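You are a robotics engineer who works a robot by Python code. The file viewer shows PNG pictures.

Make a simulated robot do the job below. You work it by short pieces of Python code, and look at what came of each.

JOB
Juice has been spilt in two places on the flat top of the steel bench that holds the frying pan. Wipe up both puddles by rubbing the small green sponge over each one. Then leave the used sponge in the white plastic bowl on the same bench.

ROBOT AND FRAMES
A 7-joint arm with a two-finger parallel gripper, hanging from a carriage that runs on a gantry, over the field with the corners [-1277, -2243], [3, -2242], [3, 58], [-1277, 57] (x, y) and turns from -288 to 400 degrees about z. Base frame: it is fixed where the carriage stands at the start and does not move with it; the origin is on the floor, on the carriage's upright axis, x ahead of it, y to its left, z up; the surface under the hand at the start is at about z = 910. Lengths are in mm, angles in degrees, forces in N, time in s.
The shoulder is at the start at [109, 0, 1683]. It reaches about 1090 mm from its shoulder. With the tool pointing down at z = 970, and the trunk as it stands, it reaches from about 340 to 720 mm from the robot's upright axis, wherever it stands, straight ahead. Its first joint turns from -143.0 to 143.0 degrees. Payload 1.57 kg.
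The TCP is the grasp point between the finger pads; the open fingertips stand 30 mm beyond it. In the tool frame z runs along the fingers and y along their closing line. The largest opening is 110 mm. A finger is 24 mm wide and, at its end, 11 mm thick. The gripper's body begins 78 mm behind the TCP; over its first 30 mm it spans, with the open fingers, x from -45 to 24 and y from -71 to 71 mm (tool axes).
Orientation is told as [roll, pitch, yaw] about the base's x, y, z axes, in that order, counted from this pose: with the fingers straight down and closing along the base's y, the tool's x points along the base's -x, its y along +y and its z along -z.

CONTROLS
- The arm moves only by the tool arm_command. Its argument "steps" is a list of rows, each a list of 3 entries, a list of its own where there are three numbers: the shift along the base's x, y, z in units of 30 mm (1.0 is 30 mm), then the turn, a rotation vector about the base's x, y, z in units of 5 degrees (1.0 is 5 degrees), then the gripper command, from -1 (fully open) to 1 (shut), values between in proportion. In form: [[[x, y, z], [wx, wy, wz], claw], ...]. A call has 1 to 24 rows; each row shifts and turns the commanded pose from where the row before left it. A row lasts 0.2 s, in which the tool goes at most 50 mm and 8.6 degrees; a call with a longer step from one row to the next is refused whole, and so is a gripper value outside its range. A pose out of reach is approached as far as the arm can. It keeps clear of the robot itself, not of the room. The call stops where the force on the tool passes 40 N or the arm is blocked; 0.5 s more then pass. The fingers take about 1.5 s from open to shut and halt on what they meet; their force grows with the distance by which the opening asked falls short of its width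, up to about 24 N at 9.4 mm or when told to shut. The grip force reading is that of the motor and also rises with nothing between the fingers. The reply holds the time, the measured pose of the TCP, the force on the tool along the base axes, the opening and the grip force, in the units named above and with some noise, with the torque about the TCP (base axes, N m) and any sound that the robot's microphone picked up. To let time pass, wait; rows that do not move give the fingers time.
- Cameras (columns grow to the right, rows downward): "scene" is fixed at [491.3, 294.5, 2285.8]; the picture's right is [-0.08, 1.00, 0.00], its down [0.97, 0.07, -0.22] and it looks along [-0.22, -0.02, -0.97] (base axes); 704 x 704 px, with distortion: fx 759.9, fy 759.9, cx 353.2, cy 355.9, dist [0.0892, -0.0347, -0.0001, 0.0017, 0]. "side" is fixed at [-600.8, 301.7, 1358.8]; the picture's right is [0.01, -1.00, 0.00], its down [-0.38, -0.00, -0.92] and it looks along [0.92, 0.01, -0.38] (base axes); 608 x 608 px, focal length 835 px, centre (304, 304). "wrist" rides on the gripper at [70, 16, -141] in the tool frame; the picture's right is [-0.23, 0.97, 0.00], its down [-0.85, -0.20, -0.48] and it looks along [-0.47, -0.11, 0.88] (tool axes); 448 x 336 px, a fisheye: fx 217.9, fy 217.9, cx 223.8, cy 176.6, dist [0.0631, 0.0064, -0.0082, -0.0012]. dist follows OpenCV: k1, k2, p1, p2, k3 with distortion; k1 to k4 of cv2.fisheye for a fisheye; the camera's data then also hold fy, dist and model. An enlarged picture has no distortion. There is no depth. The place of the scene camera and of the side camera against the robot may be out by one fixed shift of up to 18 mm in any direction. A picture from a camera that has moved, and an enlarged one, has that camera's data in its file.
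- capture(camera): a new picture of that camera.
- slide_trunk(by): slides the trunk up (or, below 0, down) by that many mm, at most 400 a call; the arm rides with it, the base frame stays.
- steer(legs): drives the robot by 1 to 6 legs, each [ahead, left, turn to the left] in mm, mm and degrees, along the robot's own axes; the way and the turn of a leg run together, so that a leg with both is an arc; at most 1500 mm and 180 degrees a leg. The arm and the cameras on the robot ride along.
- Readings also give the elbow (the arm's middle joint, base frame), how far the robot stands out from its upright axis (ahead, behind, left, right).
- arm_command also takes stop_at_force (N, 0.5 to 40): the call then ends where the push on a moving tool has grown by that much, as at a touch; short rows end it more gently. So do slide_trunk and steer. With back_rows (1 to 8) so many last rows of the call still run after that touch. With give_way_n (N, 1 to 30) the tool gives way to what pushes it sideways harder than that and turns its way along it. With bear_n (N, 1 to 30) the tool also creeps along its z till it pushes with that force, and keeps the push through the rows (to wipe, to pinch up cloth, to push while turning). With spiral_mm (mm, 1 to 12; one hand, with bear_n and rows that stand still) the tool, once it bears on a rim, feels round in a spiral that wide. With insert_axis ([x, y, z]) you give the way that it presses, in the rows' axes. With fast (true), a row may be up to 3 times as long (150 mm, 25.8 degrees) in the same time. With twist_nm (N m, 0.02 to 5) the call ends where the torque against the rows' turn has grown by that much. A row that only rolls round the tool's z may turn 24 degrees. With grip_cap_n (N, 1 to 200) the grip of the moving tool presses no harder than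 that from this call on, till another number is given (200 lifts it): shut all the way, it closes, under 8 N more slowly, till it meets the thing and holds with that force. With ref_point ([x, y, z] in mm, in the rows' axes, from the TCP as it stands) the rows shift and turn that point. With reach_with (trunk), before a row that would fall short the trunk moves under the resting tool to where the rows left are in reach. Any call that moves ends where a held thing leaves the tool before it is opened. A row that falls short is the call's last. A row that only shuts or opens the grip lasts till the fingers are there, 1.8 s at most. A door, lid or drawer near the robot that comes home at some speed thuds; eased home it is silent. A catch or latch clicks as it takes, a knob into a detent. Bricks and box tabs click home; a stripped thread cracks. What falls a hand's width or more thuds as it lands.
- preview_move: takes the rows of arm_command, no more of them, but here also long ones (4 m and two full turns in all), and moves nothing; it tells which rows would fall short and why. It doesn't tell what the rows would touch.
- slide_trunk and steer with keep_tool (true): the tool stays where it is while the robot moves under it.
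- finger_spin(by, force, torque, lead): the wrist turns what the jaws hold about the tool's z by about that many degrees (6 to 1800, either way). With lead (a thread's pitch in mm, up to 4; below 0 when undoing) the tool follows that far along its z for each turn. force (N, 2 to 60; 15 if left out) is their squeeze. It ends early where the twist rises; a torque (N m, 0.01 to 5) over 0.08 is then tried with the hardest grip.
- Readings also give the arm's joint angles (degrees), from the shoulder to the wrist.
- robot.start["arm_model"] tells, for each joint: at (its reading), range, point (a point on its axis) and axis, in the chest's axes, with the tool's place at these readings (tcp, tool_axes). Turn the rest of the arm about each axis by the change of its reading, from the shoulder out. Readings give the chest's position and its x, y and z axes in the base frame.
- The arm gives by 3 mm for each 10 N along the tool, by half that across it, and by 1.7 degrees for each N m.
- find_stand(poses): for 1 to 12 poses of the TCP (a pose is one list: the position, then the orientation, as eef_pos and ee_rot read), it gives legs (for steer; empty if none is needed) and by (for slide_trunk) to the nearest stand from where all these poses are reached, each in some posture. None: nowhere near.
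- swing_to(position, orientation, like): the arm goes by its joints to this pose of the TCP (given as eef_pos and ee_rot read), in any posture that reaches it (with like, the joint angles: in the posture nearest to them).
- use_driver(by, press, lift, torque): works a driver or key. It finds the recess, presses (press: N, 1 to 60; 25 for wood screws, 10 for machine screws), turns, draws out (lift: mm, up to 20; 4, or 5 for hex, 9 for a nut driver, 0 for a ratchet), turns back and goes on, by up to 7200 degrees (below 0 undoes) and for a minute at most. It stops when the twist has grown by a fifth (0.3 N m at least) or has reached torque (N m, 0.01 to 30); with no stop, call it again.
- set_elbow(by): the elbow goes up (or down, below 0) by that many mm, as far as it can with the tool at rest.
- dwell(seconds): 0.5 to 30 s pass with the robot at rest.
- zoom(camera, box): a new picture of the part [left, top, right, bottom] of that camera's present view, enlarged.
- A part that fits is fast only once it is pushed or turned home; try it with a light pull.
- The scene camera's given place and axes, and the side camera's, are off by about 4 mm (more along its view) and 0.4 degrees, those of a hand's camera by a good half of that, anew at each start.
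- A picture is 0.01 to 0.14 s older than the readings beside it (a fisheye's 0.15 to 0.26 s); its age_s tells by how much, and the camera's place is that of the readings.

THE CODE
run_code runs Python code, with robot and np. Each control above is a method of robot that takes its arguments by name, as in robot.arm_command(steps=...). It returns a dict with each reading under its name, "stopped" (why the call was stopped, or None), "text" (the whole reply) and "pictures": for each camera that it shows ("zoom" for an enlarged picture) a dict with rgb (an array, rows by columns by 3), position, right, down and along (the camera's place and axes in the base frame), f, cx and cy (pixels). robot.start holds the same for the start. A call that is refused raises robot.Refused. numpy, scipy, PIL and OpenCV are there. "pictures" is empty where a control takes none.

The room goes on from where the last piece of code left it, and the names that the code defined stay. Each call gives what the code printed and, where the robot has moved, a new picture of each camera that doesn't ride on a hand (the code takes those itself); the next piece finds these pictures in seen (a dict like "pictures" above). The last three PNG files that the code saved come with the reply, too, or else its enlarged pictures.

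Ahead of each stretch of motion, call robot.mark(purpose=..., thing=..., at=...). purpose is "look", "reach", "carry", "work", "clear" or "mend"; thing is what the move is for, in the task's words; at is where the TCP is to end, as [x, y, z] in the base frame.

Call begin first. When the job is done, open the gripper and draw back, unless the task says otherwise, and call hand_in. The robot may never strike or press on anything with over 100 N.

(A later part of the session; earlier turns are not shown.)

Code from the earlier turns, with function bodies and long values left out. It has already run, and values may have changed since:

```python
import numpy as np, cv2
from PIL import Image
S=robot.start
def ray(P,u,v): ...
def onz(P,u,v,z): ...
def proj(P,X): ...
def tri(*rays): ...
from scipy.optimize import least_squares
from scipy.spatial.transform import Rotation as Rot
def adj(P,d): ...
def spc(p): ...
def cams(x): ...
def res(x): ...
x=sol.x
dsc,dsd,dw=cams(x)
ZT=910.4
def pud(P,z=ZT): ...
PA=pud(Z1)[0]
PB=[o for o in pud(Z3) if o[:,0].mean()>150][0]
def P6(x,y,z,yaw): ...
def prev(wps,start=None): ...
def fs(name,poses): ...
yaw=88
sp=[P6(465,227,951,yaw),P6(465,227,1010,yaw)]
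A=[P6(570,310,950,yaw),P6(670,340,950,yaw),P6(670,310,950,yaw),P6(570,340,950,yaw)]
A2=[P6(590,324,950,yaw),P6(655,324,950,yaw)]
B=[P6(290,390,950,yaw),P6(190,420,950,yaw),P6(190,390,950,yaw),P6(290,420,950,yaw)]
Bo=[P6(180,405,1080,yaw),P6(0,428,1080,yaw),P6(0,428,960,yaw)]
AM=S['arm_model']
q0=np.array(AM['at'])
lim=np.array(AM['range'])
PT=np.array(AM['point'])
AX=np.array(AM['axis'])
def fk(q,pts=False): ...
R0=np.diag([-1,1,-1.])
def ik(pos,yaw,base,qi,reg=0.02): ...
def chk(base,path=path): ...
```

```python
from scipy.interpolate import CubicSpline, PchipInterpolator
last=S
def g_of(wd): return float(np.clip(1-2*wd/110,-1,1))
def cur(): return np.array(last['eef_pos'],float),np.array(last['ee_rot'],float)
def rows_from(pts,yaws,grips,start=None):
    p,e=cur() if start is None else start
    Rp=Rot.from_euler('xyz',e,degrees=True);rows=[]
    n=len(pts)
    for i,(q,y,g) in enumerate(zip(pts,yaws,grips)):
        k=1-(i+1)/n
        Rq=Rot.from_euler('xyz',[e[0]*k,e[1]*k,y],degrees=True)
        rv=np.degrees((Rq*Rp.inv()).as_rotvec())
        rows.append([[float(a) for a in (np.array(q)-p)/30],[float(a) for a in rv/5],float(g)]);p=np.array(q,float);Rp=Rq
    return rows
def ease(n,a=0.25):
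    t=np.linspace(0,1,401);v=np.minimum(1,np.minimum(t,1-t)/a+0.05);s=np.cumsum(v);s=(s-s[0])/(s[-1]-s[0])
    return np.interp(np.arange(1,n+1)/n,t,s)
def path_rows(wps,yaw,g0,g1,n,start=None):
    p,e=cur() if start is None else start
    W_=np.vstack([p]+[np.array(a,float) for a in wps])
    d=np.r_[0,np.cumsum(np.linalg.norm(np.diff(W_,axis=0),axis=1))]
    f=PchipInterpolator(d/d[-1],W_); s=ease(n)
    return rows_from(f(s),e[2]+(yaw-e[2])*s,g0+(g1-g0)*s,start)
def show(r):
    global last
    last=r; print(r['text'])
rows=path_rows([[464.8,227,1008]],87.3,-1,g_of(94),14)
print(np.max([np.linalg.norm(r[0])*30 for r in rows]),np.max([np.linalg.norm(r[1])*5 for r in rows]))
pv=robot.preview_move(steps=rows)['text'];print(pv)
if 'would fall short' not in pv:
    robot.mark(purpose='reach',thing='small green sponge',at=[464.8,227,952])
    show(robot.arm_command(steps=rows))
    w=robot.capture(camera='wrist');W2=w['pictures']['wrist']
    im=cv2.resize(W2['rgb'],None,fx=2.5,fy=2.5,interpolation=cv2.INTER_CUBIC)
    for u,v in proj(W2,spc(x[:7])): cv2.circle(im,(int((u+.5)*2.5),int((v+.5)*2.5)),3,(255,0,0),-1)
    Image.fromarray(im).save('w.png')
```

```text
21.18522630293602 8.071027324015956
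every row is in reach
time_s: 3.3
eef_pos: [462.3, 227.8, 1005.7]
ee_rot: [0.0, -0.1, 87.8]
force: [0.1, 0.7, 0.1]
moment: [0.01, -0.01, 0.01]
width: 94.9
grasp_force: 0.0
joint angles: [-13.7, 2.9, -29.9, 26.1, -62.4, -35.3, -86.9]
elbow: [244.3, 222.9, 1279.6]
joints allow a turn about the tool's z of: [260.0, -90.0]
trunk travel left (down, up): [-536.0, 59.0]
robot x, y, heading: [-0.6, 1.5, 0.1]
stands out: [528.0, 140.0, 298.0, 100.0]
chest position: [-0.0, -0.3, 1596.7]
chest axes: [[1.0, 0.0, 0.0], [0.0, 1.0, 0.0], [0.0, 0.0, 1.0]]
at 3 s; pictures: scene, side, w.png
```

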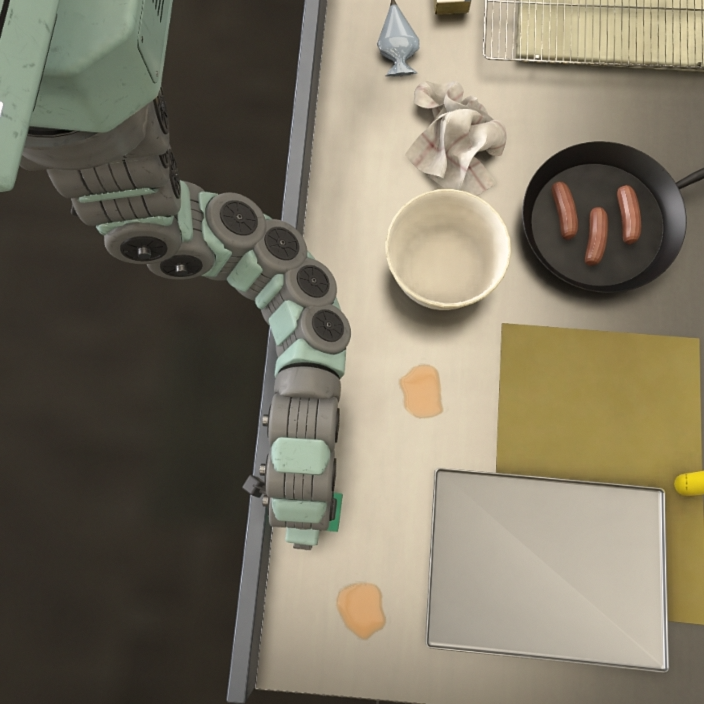

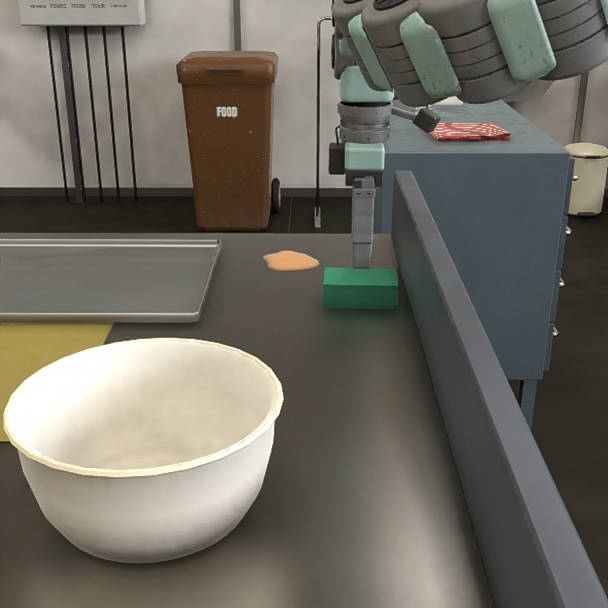

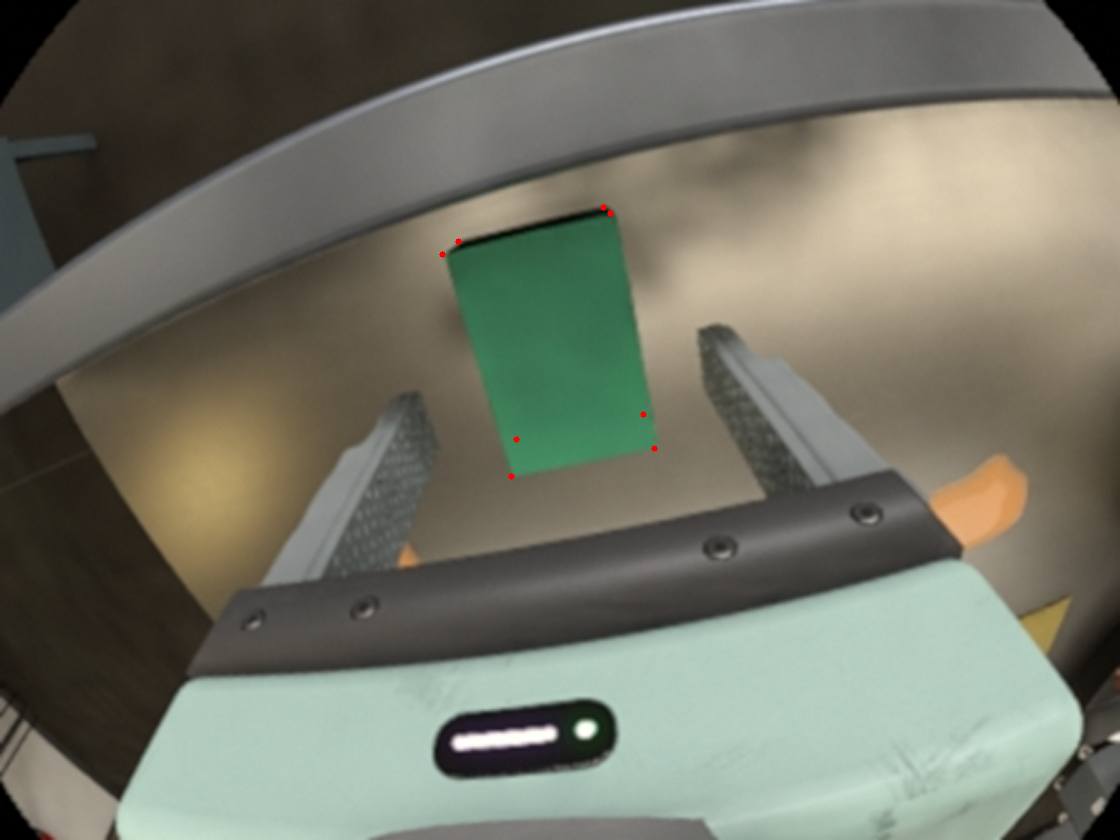

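```python
print(fk(np.array(last['joint angles']))[0]+[0,0,1597.5])
def ext(Pp,yaw):
    u=np.array([np.cos(np.radians(yaw)),np.sin(np.radians(yaw))]);v=np.array([-u[1],u[0]])
    a,b=Pp@u,Pp@v
    c=u*(a.min()+a.max())/2+v*(b.min()+b.max())/2
    return c,u,v,np.ptp(a),np.ptp(b)
for y in (0,15,30,45,60,75,88,100,115,130): 
    print(y,[ (e[0],round(e[3]),round(e[4])) for e in (ext(PA,y),ext(PB,y))])
st=list(last['eef_pos'])+[last['ee_rot'][2]]
dz=54
for y in (32,60,88):
    c,u,v,_,_=ext(PA,y)
    for a,b in ((12,-38),(12,38),(-12,38),(-12,-38)):
        q=c+u*a+v*b
        print(y,a,b,q,round(np.linalg.norm(q-[110,0])),prev([[463,235,980+dz,88],[*c,975+dz,y],[*q,949+dz,y]],st)['text'][:130])
c,u,v,_,_=ext(PA,32)
print(prev([[463,235,980+dz,88],[*c,975+dz,32],[*(c+u*12),949+dz,32],[*(c-u*12),949+dz,32],[500,340,980+dz,50],[290,390,980+dz,88],[290,390,949+dz,88],[190,390,949+dz,88],[190,420,949+dz,88]],st)['text'])
```

```text
[416.3 276.2 977.7]
0 [(array([624.2, 323.8]), 91, 86), (array([238.2, 404.6]), 99, 80)]
15 [(array([625.4, 323.9]), 91, 79), (array([239. , 405.9]), 97, 73)]
30 [(array([622.3, 327.2]), 91, 79), (array([240.2, 407.7]), 97, 84)]
45 [(array([620. , 326.8]), 91, 81), (array([240.8, 410.5]), 95, 91)]
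60 [(array([619.5, 326.1]), 93, 85), (array([238.7, 409.5]), 96, 96)]
75 [(array([621.7, 324.3]), 91, 90), (array([237.7, 407.1]), 91, 99)]
88 [(array([623.9, 323.8]), 87, 91), (array([238.1, 404.9]), 82, 99)]
100 [(array([625.2, 323.6]), 81, 91), (array([238.6, 404.2]), 74, 97)]
115 [(array([623.8, 326.3]), 79, 91), (array([239.9, 407.1]), 81, 97)]
130 [(array([620. , 326.9]), 80, 90), (array([240.8, 409.5]), 90, 96)]
32 12 -38 [652.  301.6] 620 every row is in reach
32 12 38 [611.8 366. ] 621 every row is in reach
32 -12 38 [591.4 353.3] 597 every row is in reach
32 -12 -38 [631.7 288.9] 596 every row is in reach
60 12 -38 [658.4 317.5] 634 every row is in reach
60 12 38 [592.6 355.5] 599 every row is in reach
60 -12 38 [580.6 334.7] 578 every row is in reach
60 -12 -38 [646.4 296.7] 613 every row is in reach
88 12 -38 [662.3 334.5] 646 would fall short: row 3 (row 3: the arm can't take that pose from this posture; short by 3.0 mm and 0.0 degrees; the last pose is 
88 12 38 [586.3 337.1] 584 every row is in reach
88 -12 38 [585.5 313.1] 569 every row is in reach
88 -12 -38 [661.4 310.5] 633 every row is in reach
every row is in reach
at 3 s; pictures: scene, side
```

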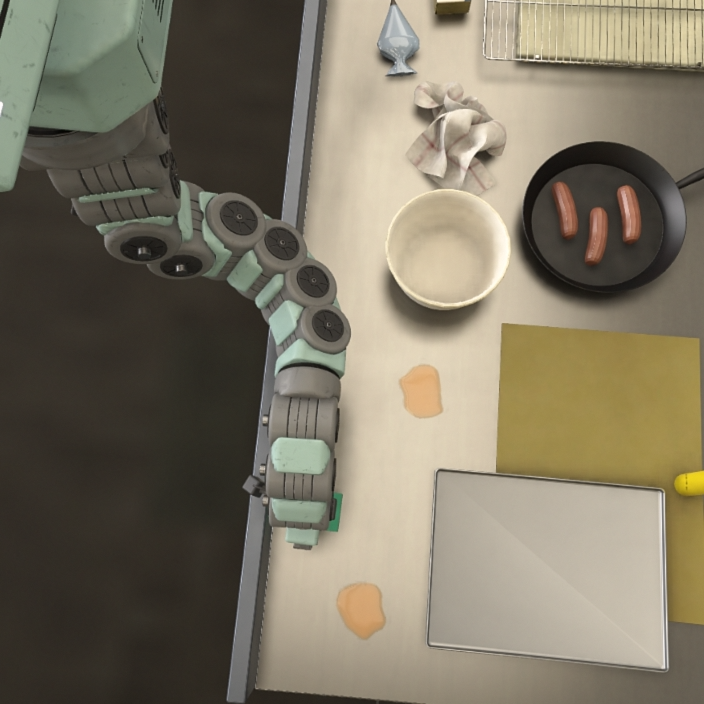

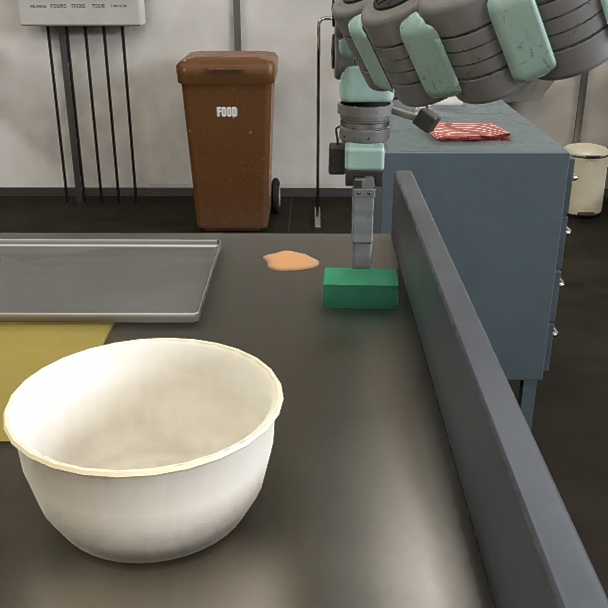

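```python
robot.mark(purpose='reach',thing='small green sponge',at=[462.5,227.5,952.5])
show(robot.slide_trunk(by=-53))
p,e=cur()
if last['stopped'] is None and abs(p[2]-952.7)<3.5:
    show(robot.arm_command(steps=[[[0,0,0],[0,0,0],1]],grip_cap_n=14))
w=robot.capture(camera='wrist');Image.fromarray(w['pictures']['wrist']['rgb']).resize((896,672),Image.BICUBIC).save('w.png')
z=robot.zoom(camera='side',box=[270,190,440,340]);Image.fromarray(z['pictures']['zoom']['rgb']).save('z.png')
```

```text
time_s: 4.5
eef_pos: [463.0, 227.1, 954.4]
ee_rot: [0.0, -0.1, 87.6]
force: [1.1, -0.3, -0.8]
moment: [0.06, -0.03, -0.05]
width: 94.9
grasp_force: 0.1
joint angles: [-13.4, 2.9, -30.0, 26.0, -62.6, -35.2, -86.9]
elbow: [242.1, 223.5, 1228.6]
trunk travel left (down, up): [-483.0, 112.0]
robot x, y, heading: [-0.6, 1.5, 0.1]
stands out: [528.0, 140.0, 298.0, 100.0]
chest position: [-0.5, -0.0, 1546.7]
chest axes: [[1.0, 0.0, 0.0], [0.0, 1.0, 0.0], [0.0, 0.0, 1.0]]
time_s: 7.6
eef_pos: [463.4, 227.6, 954.2]
ee_rot: [0.0, -0.1, 87.6]
force: [-0.4, -0.9, 1.8]
mean force: [0.12, 0.06, 0.67]
moment: [0.01, 0.02, -0.03]
width: 40.3
grasp_force: 8.8
joint angles: [-13.4, 2.9, -30.0, 26.0, -62.5, -35.2, -86.8]
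elbow: [245.2, 222.0, 1231.5]
joints allow a turn about the tool's z of: [260.0, -90.0]
trunk travel left (down, up): [-483.0, 112.0]
robot x, y, heading: [-0.6, 1.5, 0.1]
stands out: [521.0, 140.0, 297.0, 100.0]
chest position: [-0.4, -0.0, 1546.8]
chest axes: [[1.0, 0.0, 0.0001], [0.0, 1.0, 0.0], [-0.0001, 0.0, 1.0]]
at 8 s; pictures: scene, side, w.png, z.png
```

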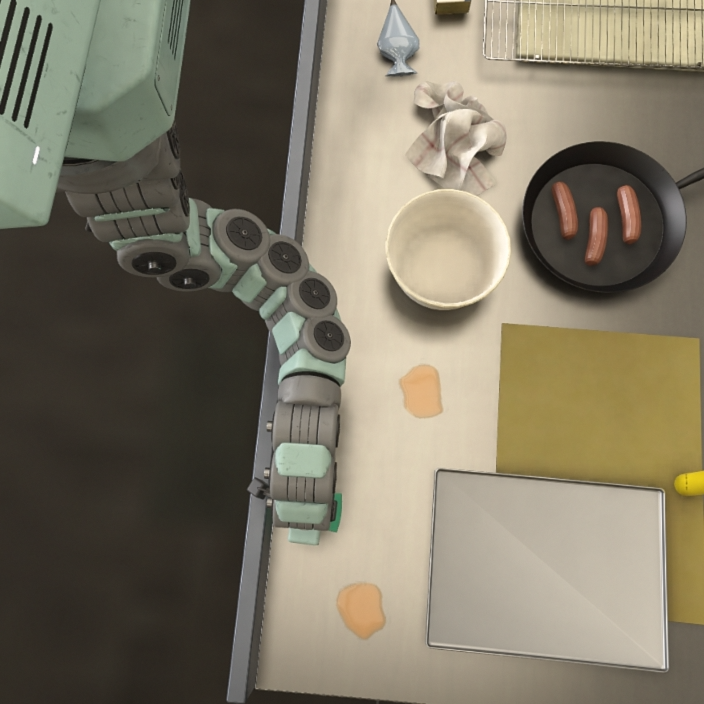

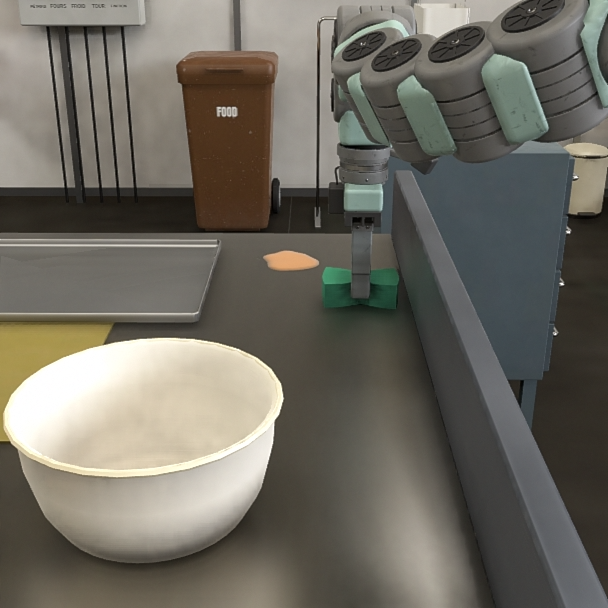

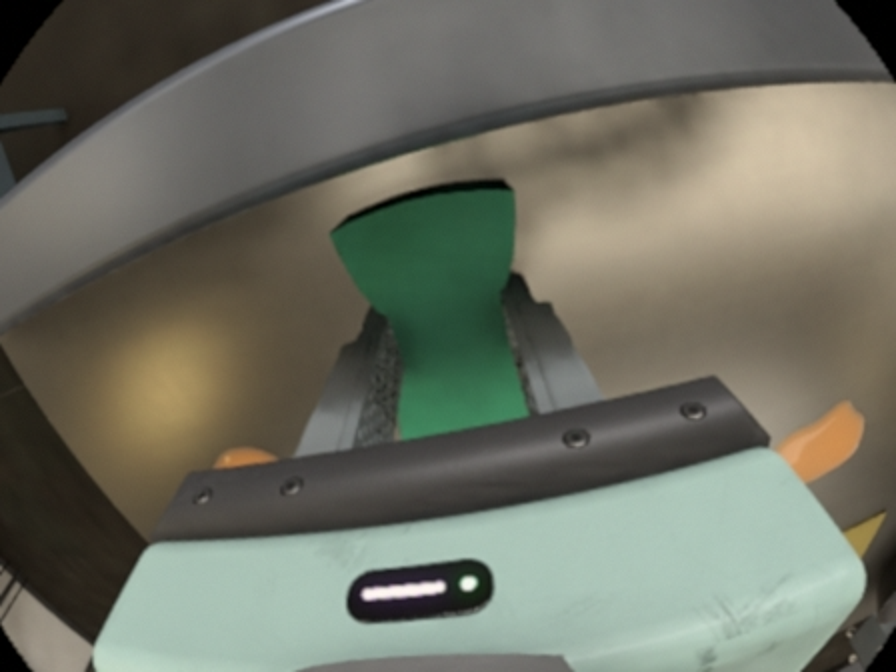

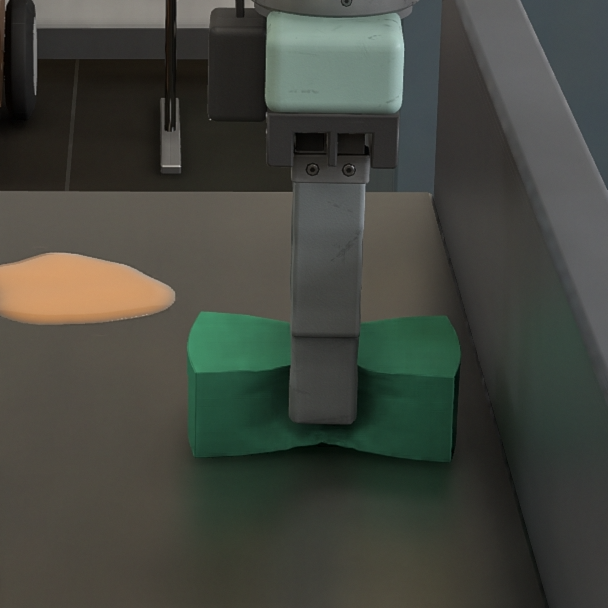

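```python
print(w['text'])
YA=32
cA,uA,vA,_,_=ext(PA,YA)
sA=cA-vA*42
p,e=cur()
wps=[[p[0]+5,p[1]+5,972],[505,252,984],[600,281,982],[sA[0]-5,sA[1]-1,969],[*sA,951.5]]
rows=path_rows(wps,YA,1,1,13)
print(np.max([np.linalg.norm(r[0])*30 for r in rows]),np.max([np.linalg.norm(r[1])*5 for r in rows]))
print(p+np.cumsum([r[0] for r in rows],0)*30)
pv=robot.preview_move(steps=rows)['text'];print(pv)
if 'would fall short' not in pv:
    robot.mark(purpose='carry',thing='small green sponge to the first juice puddle',at=[float(sA[0]),float(sA[1]),951.5])
    show(robot.arm_command(steps=rows,grip_cap_n=10))
    w=robot.capture(camera='wrist');Image.fromarray(w['pictures']['wrist']['rgb']).resize((896,672),Image.BICUBIC).save('w.png')
    z=robot.zoom(camera='side',box=[240,170,380,310]);Image.fromarray(z['pictures']['zoom']['rgb']).save('z.png')
```

```text
taken
24.76873853343267 5.523069858736421
[[464.  228.6 959.4]
 [467.3 231.6 970.2]
 [478.  238.8 978.3]
 [499.3 249.6 983.7]
 [519.6 257.6 984. ]
 [540.7 264.5 983.7]
 [562.2 270.8 983.3]
 [583.7 276.6 982.7]
 [604.9 282.3 981.6]
 [628.2 288.3 975.8]
 [640.  291.1 967.4]
 [643.4 291.8 956.6]
 [644.  291.8 951.5]]
every row is in reach
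time_s: 10.5
eef_pos: [643.2, 290.8, 951.9]
ee_rot: [0.3, 0.2, 31.5]
force: [-0.4, -1.7, 3.6]
moment: [-0.01, -0.01, 0.0]
width: 50.3
grasp_force: 6.0
joint angles: [0.9, 19.0, -19.0, 5.7, -19.3, -28.7, 2.2]
elbow: [470.1, 171.6, 1285.8]
joints allow a turn about the tool's z of: [170.0, -180.0]
trunk travel left (down, up): [-483.0, 112.0]
robot x, y, heading: [-0.6, 1.5, 0.1]
stands out: [712.0, 140.0, 354.0, 100.0]
chest position: [-0.3, -0.1, 1546.9]
chest axes: [[1.0, -0.0001, 0.0002], [0.0001, 1.0, -0.0001], [-0.0002, 0.0001, 1.0]]
at 11 s; pictures: scene, side, w.png, z.png
```

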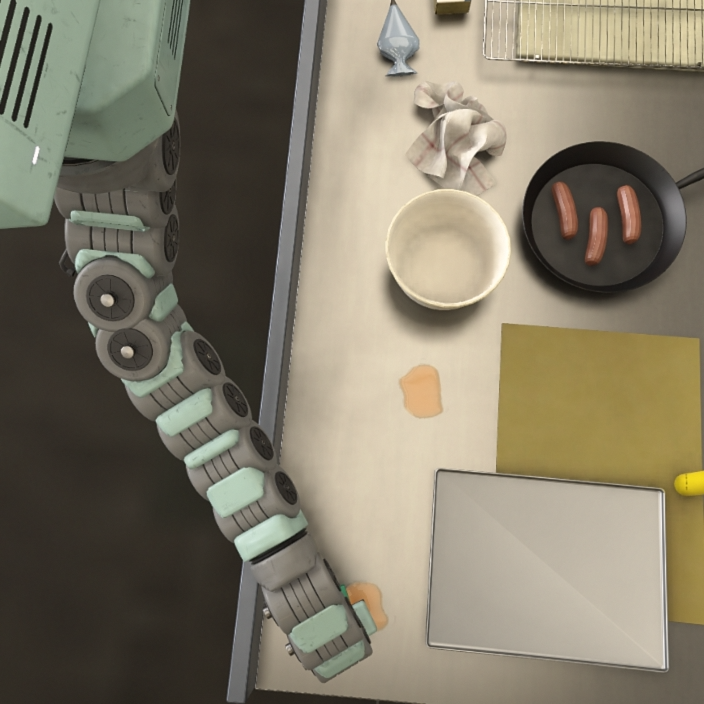

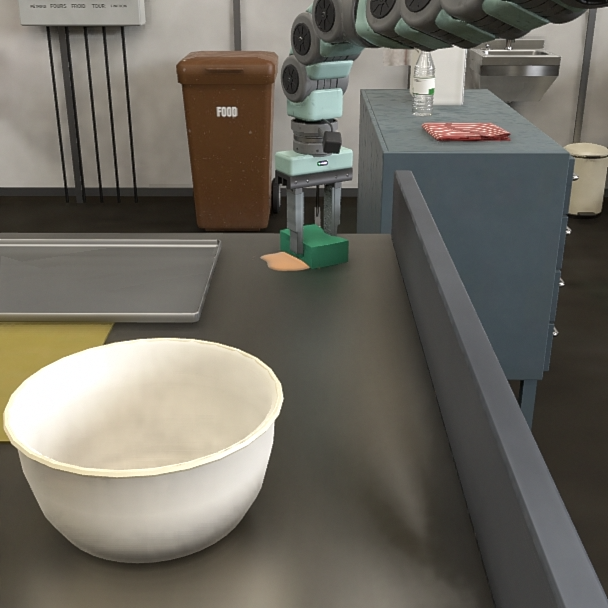

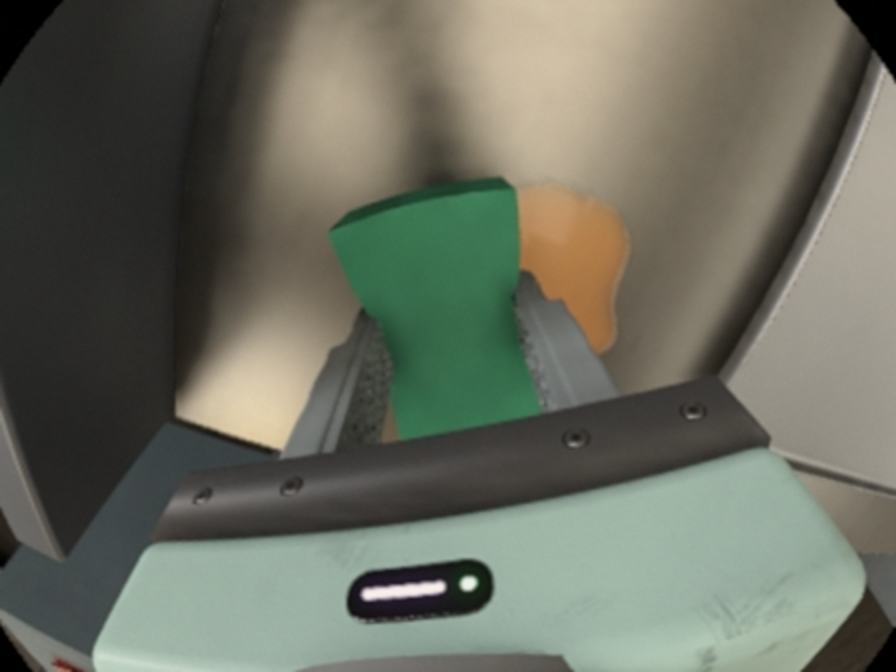

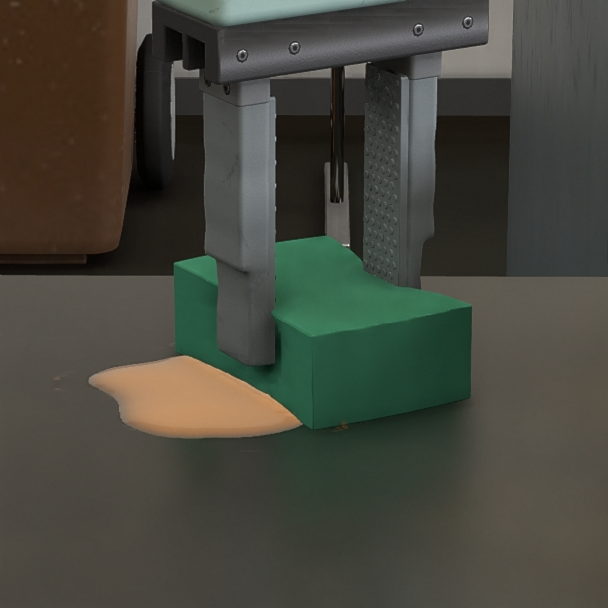

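```python
def rub_rows(pts,step=14):
    p,e=cur(); Wp=np.vstack([p[:2]]+[np.array(a) for a in pts]); rows=[]
    for a,b in zip(Wp[:-1],Wp[1:]):
        n=max(1,int(np.ceil(np.linalg.norm(b-a)/step)))
        for i in range(n): rows.append([[float((b-a)[0]/n/30),float((b-a)[1]/n/30),0.],[0,0,0],1])
    return rows
def A_(a,b): return cA+uA*a+vA*b
def look(box,scbox=None):
    global w
    w=robot.capture(camera='wrist');Image.fromarray(w['pictures']['wrist']['rgb']).resize((896,672),Image.BICUBIC).save('w.png')
    global zs,zc
    if box: zs=robot.zoom(camera='side',box=box)['pictures']['zoom'];Image.fromarray(zs['rgb']).save('z.png')
    if scbox: zc=robot.zoom(camera='scene',box=scbox)['pictures']['zoom'];Image.fromarray(zc['rgb']).save('zc.png')
pts=[A_(-6,-32),A_(-6,38),A_(0,48),A_(8,38),A_(8,-42),A_(0,-54)]
rows=rub_rows(pts);print(len(rows),pts)
pv=robot.preview_move(steps=rows)['text'];print(pv)
if 'would fall short' not in pv:
    robot.mark(purpose='work',thing='wipe the first juice puddle with the sponge',at=[float(pts[-1][0]),float(pts[-1][1]),951])
    show(robot.arm_command(steps=rows,bear_n=4.5,grip_cap_n=12))
    look([240,170,380,310],[300,545,440,685])
```

```text
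16 [array([633.6, 297.1]), array([596.5, 356.5]), array([596.3, 368.2]), array([608.4, 363.9]), array([650.8, 296.1]), array([650.3, 281.7])]
every row is in reach
time_s: 14.1
eef_pos: [651.1, 283.8, 951.1]
ee_rot: [0.4, -0.2, 31.9]
force: [-0.4, 1.3, 4.5]
moment: [0.05, 0.04, -0.01]
width: 36.8
grasp_force: 10.2
joint angles: [2.9, 19.9, -19.3, 4.3, -18.1, -27.6, 2.2]
elbow: [481.2, 164.4, 1296.2]
joints allow a turn about the tool's z of: [170.0, -170.0]
trunk travel left (down, up): [-483.0, 112.0]
robot x, y, heading: [-0.6, 1.5, 0.1]
stands out: [719.0, 140.0, 346.0, 100.0]
chest position: [-0.3, 0.3, 1546.8]
chest axes: [[1.0, 0.0002, 0.0003], [-0.0002, 1.0, 0.0004], [-0.0003, -0.0004, 1.0]]
at 14 s; pictures: scene, side, w.png, z.png, zc.png
```

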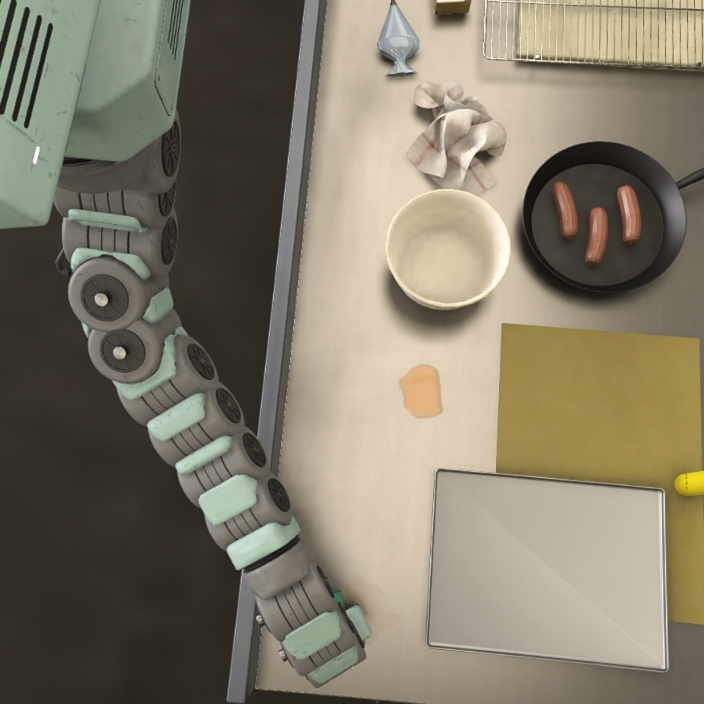

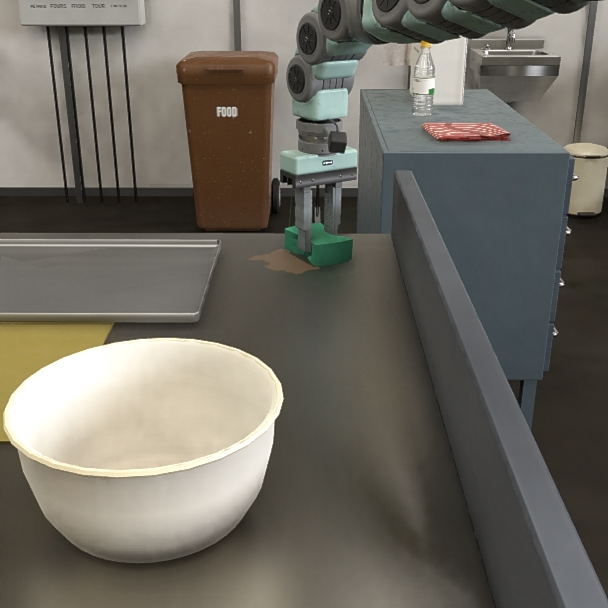

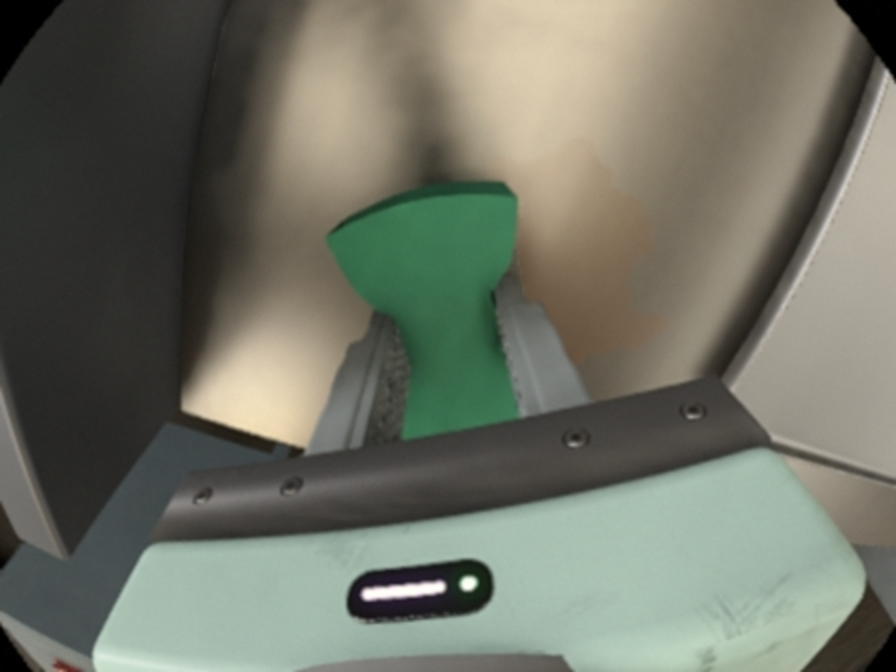

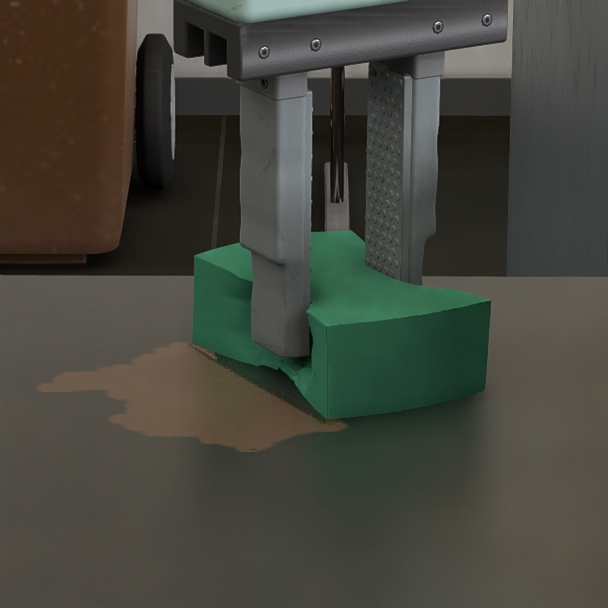

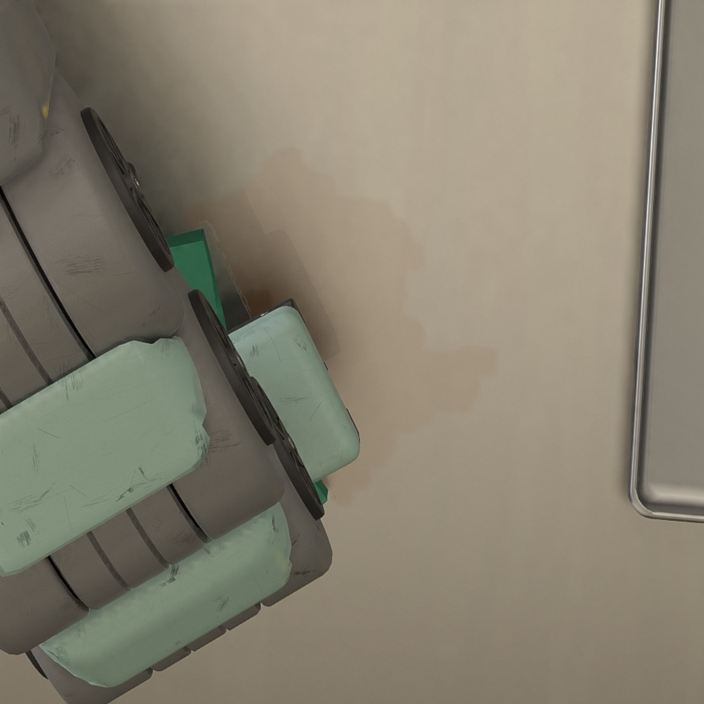

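```python
def uvA(X): d=np.array(X)[:2]-cA; return np.array([d@uA,d@vA])
for q in ((205,195),(290,148),(400,205),(425,255),(495,350),(480,395),(345,500)):
    X=onz(adj(zc,dsc),*q,ZT);print('scene',q,X[:2],uvA(X))
for q in ((38,387),(110,420),(250,452),(347,427),(185,342)):
    X=onz(adj(zs,dsd),*q,ZT);print('side',q,X[:2],uvA(X))
```

```text
scene (205, 195) [582.6 286.1] [-55.  -14.3]
scene (290, 148) [564.9 313.9] [-55.3  18.6]
scene (400, 205) [580.7 352.8] [-21.3  43.3]
scene (425, 255) [596.3 362.5] [-3.  43.2]
scene (495, 350) [625.3 388.3] [35.2 49.7]
scene (480, 395) [640.1 384.2] [45.7 38.4]
scene (345, 500) [677.1 341.1] [ 54.2 -17.8]
side (38, 387) [629.7 390.9] [40.3 49.6]
side (110, 420) [595.4 363.4] [-3.3 44.5]
side (250, 452) [563.7 314. ] [-56.3  19.3]
side (347, 427) [588.4 280.4] [-53.2 -22.2]
side (185, 342) [679.3 339.4] [ 55.2 -20.4]
at 14 s; pictures: none, as the robot has not moved
```

```python
pts=[A_(-15,-48),A_(-17,44),A_(-6,56),A_(15,45),A_(15,-46),A_(2,-60)]
rows=rub_rows(pts);print(len(rows),pts)
pv=robot.preview_move(steps=rows)['text'];print(pv)
if 'would fall short' not in pv:
    robot.mark(purpose='work',thing='wipe the first juice puddle with the sponge',at=[float(pts[-1][0]),float(pts[-1][1]),951])
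    show(robot.arm_command(steps=rows,bear_n=4.5,grip_cap_n=10))
    look([240,170,380,310],[300,545,440,685])
```

```text
22 [array([634.4, 278.8]), array([584. , 355.8]), array([587. , 371.8]), array([610.6, 373.6]), array([658.8, 296.4]), array([655.2, 277.6])]
every row is in reach
time_s: 18.9
eef_pos: [658.0, 276.2, 950.5]
ee_rot: [0.4, -0.2, 31.9]
force: [0.6, 2.5, 5.1]
moment: [0.09, 0.01, 0.02]
width: 36.8
grasp_force: 10.4
joint angles: [4.8, 22.4, -19.9, 0.7, -14.5, -25.0, 4.6]
elbow: [497.4, 158.1, 1319.5]
joints allow a turn about the tool's z of: [170.0, -170.0]
trunk travel left (down, up): [-483.0, 112.0]
robot x, y, heading: [-0.6, 1.5, 0.1]
stands out: [724.0, 140.0, 340.0, 100.0]
chest position: [-0.2, 0.3, 1546.8]
chest axes: [[1.0, 0.0002, 0.0004], [-0.0002, 1.0, 0.0003], [-0.0004, -0.0003, 1.0]]
at 19 s; pictures: scene, side, w.png, z.png, zc.png
```

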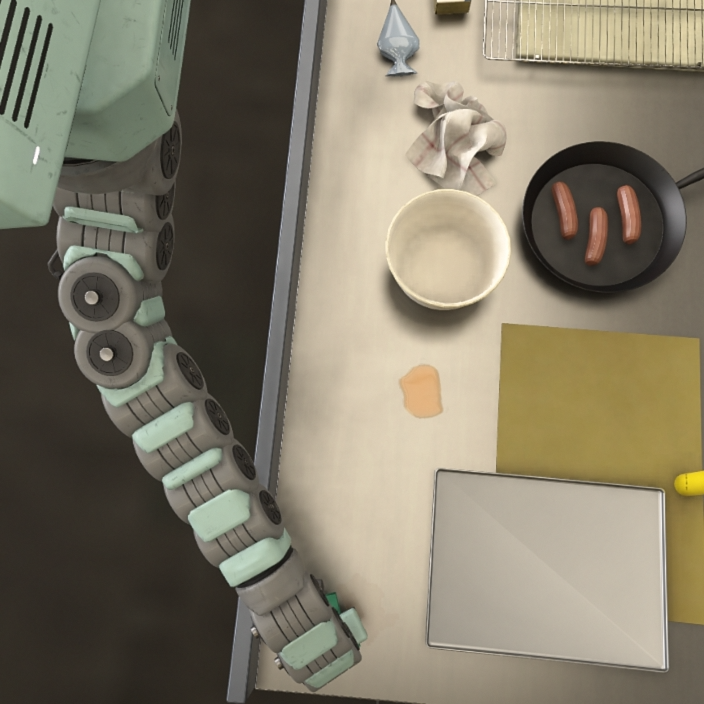

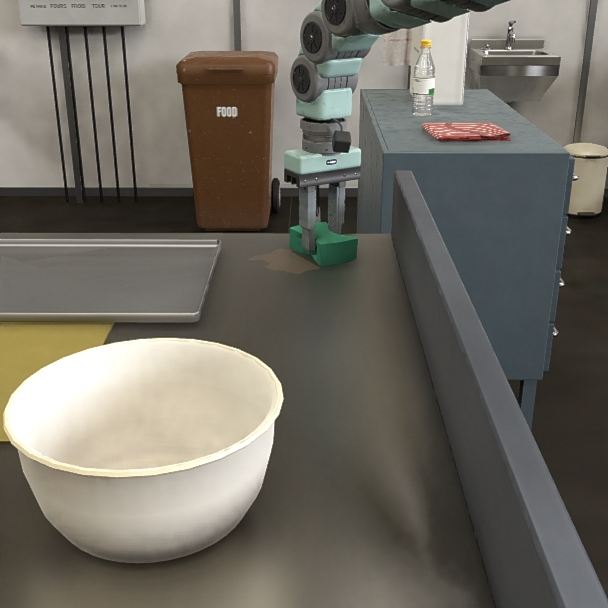

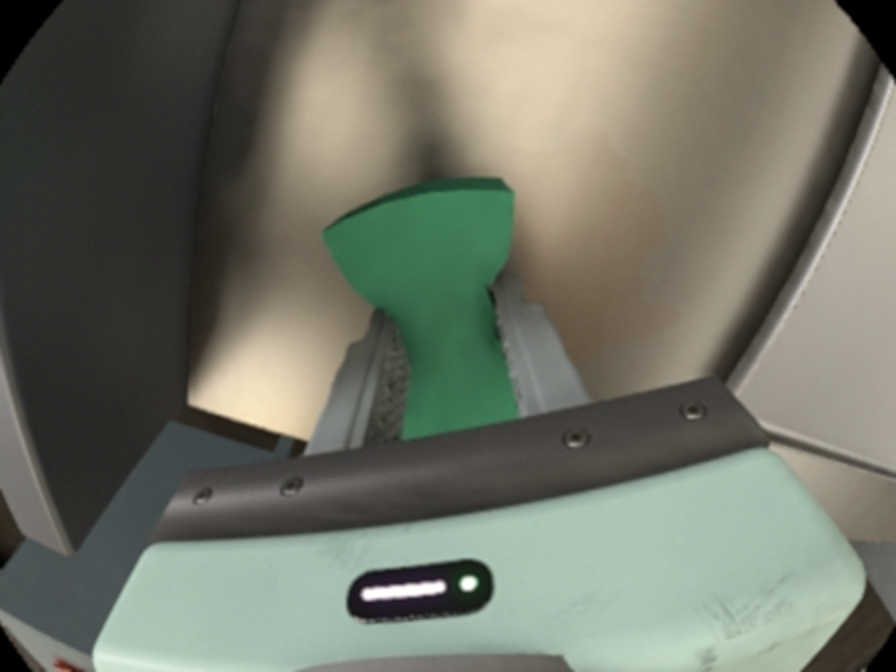

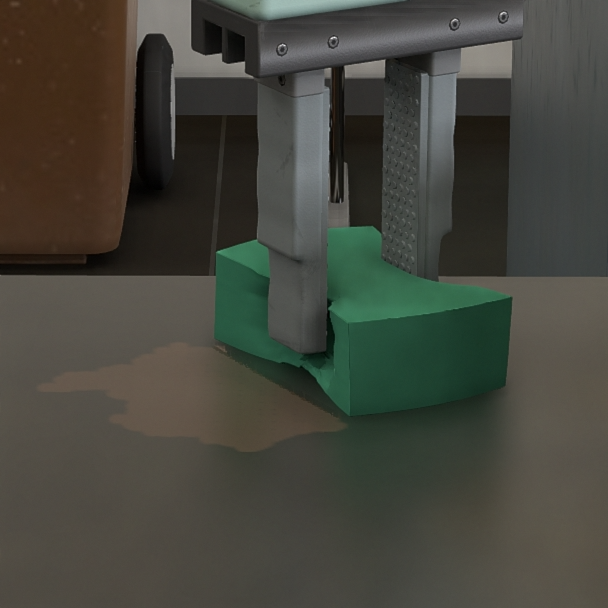

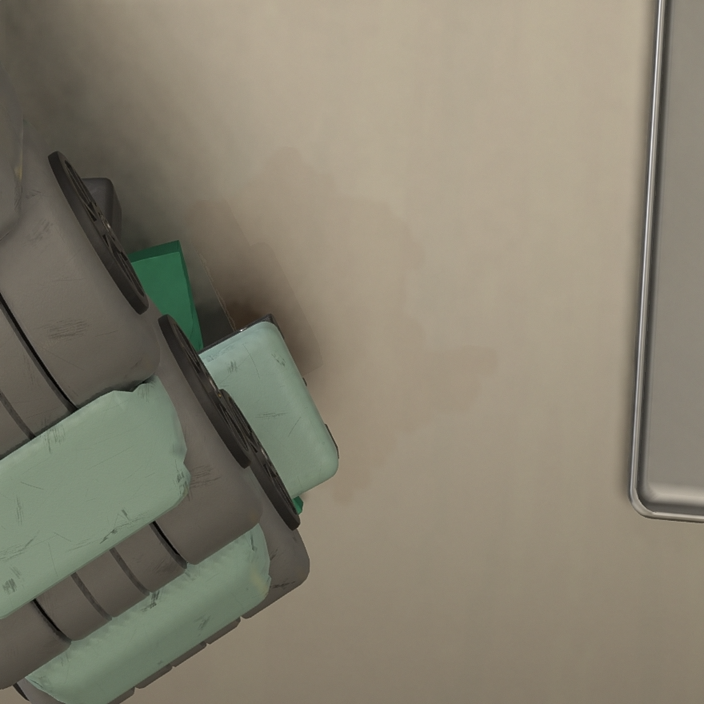

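```python
def contrast(P):
    a=P['rgb'].astype(float)
    i=a[395:420,140:200].mean((0,1)); o=(a[445:465,110:180].mean((0,1))+a[320:340,90:150].mean((0,1)))/2
    return i,o,round((i[0]-i[2])-(o[0]-o[2]),1)
print(contrast(zs))
r=robot.dwell(seconds=2); last=r; print(r['time_s'],r['eef_pos'],r['width'],r.get('mean force'))
zs=robot.zoom(camera='side',box=[240,170,380,310])['pictures']['zoom']
print(contrast(zs))
```

```text
(array([99. , 86.8, 74.7]), array([85.8, 81.7, 73.3]), np.float64(11.8))
20.9 [656.6, 276.5, 952.0] 36.8 [0.31, 1.89, 4.74]
(array([96.4, 85.7, 74.1]), array([85.7, 81.5, 73.2]), np.float64(9.8))
at 21 s; pictures: scene, side, 067_zoom.png
```

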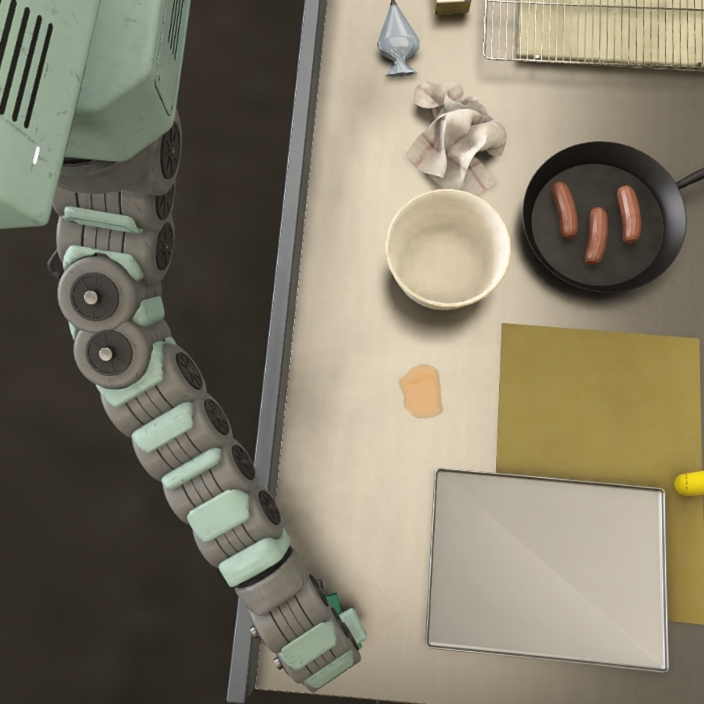

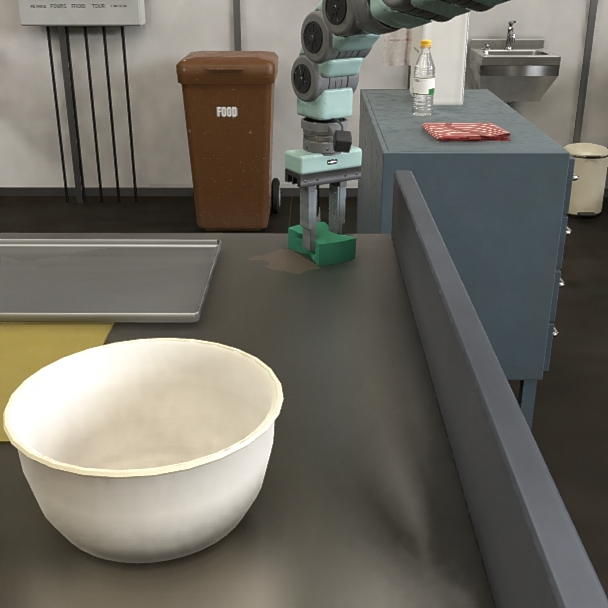

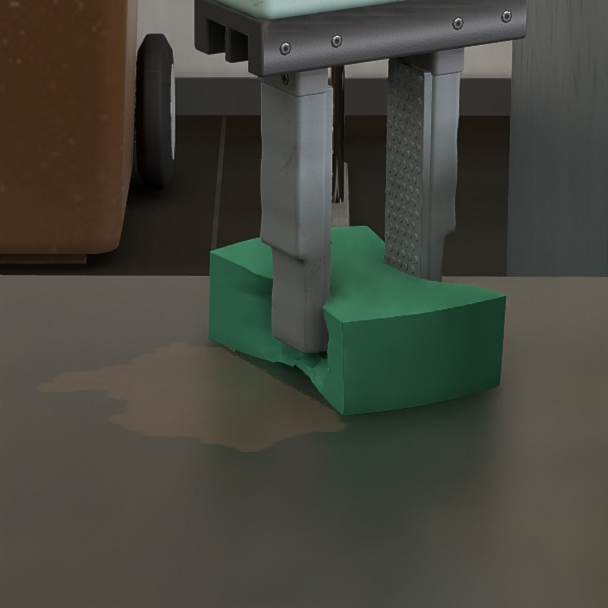

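```python
look([270,195,372,297])
```

```text
at 21 s; pictures: w.png, z.png
```

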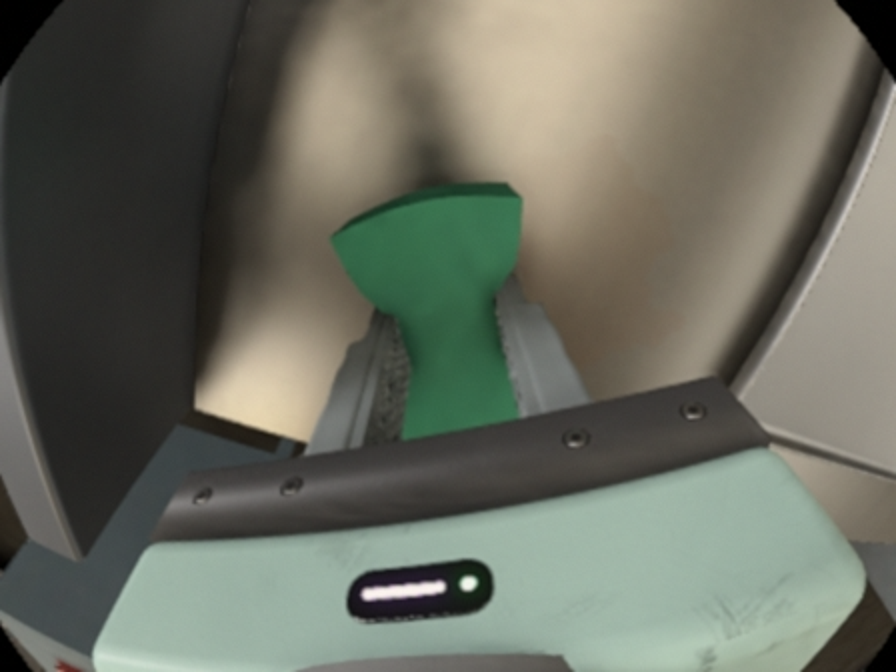

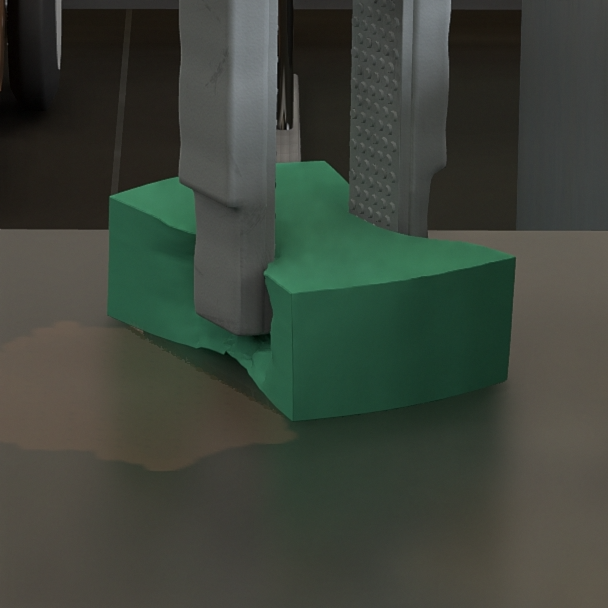

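```python
YB=98
cB,uB,vB,_,_=ext(PB,YB)
def B_(a,b): return cB+uB*a+vB*b
sB=B_(0,-54)
p,e=cur()
wps=[[p[0]-6,p[1]+2,972],[610,290,988],[345,388,988],[sB[0]+6,sB[1]-3,971],[*sB,951.5]]
rows=path_rows(wps,YB,1,1,16)
print(np.max([np.linalg.norm(r[0])*30 for r in rows]),np.max([np.linalg.norm(r[1])*5 for r in rows]))
print(p+np.cumsum([r[0] for r in rows],0)*30)
pv=robot.preview_move(steps=rows)['text'];print(pv)
if 'would fall short' not in pv:
    robot.mark(purpose='carry',thing='small green sponge to the second juice puddle',at=[float(sB[0]),float(sB[1]),951.5])
    show(robot.arm_command(steps=rows))
    look([240,170,380,310],[290,545,430,685])
```

```text
34.7920058981187 5.334997458308114
[[655.6 276.9 959. ]
 [650.7 278.5 971.9]
 [632.6 283.5 983.3]
 [601.3 292.7 988. ]
 [569.6 303.1 988. ]
 [537.4 314.1 988. ]
 [504.8 325.8 988. ]
 [472.2 337.9 988. ]
 [439.7 350.3 988. ]
 [407.5 362.9 988. ]
 [375.8 375.5 988. ]
 [344.8 388.1 988. ]
 [313.9 401.2 981.3]
 [297.9 408.4 970.8]
 [293.2 410.7 958. ]
 [292.1 411.3 951.5]]
every row is in reach
time_s: 25.2
eef_pos: [290.2, 409.5, 951.6]
ee_rot: [-0.3, 0.2, 98.2]
force: [0.9, -1.4, 6.2]
moment: [-0.09, -0.01, -0.02]
width: 36.8
grasp_force: 10.9
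joint angles: [-42.3, 4.0, -30.0, 23.5, -61.1, -34.6, -59.5]
elbow: [115.5, 273.7, 1230.3]
joints allow a turn about the tool's z of: [230.0, -120.0]
trunk travel left (down, up): [-483.0, 112.0]
robot x, y, heading: [-0.6, 1.5, 0.1]
stands out: [357.0, 140.0, 477.0, 107.0]
chest position: [-0.3, 0.1, 1546.8]
chest axes: [[1.0, 0.0, 0.0003], [0.0, 1.0, 0.0001], [-0.0003, -0.0001, 1.0]]
at 25 s; pictures: scene, side, w.png, z.png, zc.png
```

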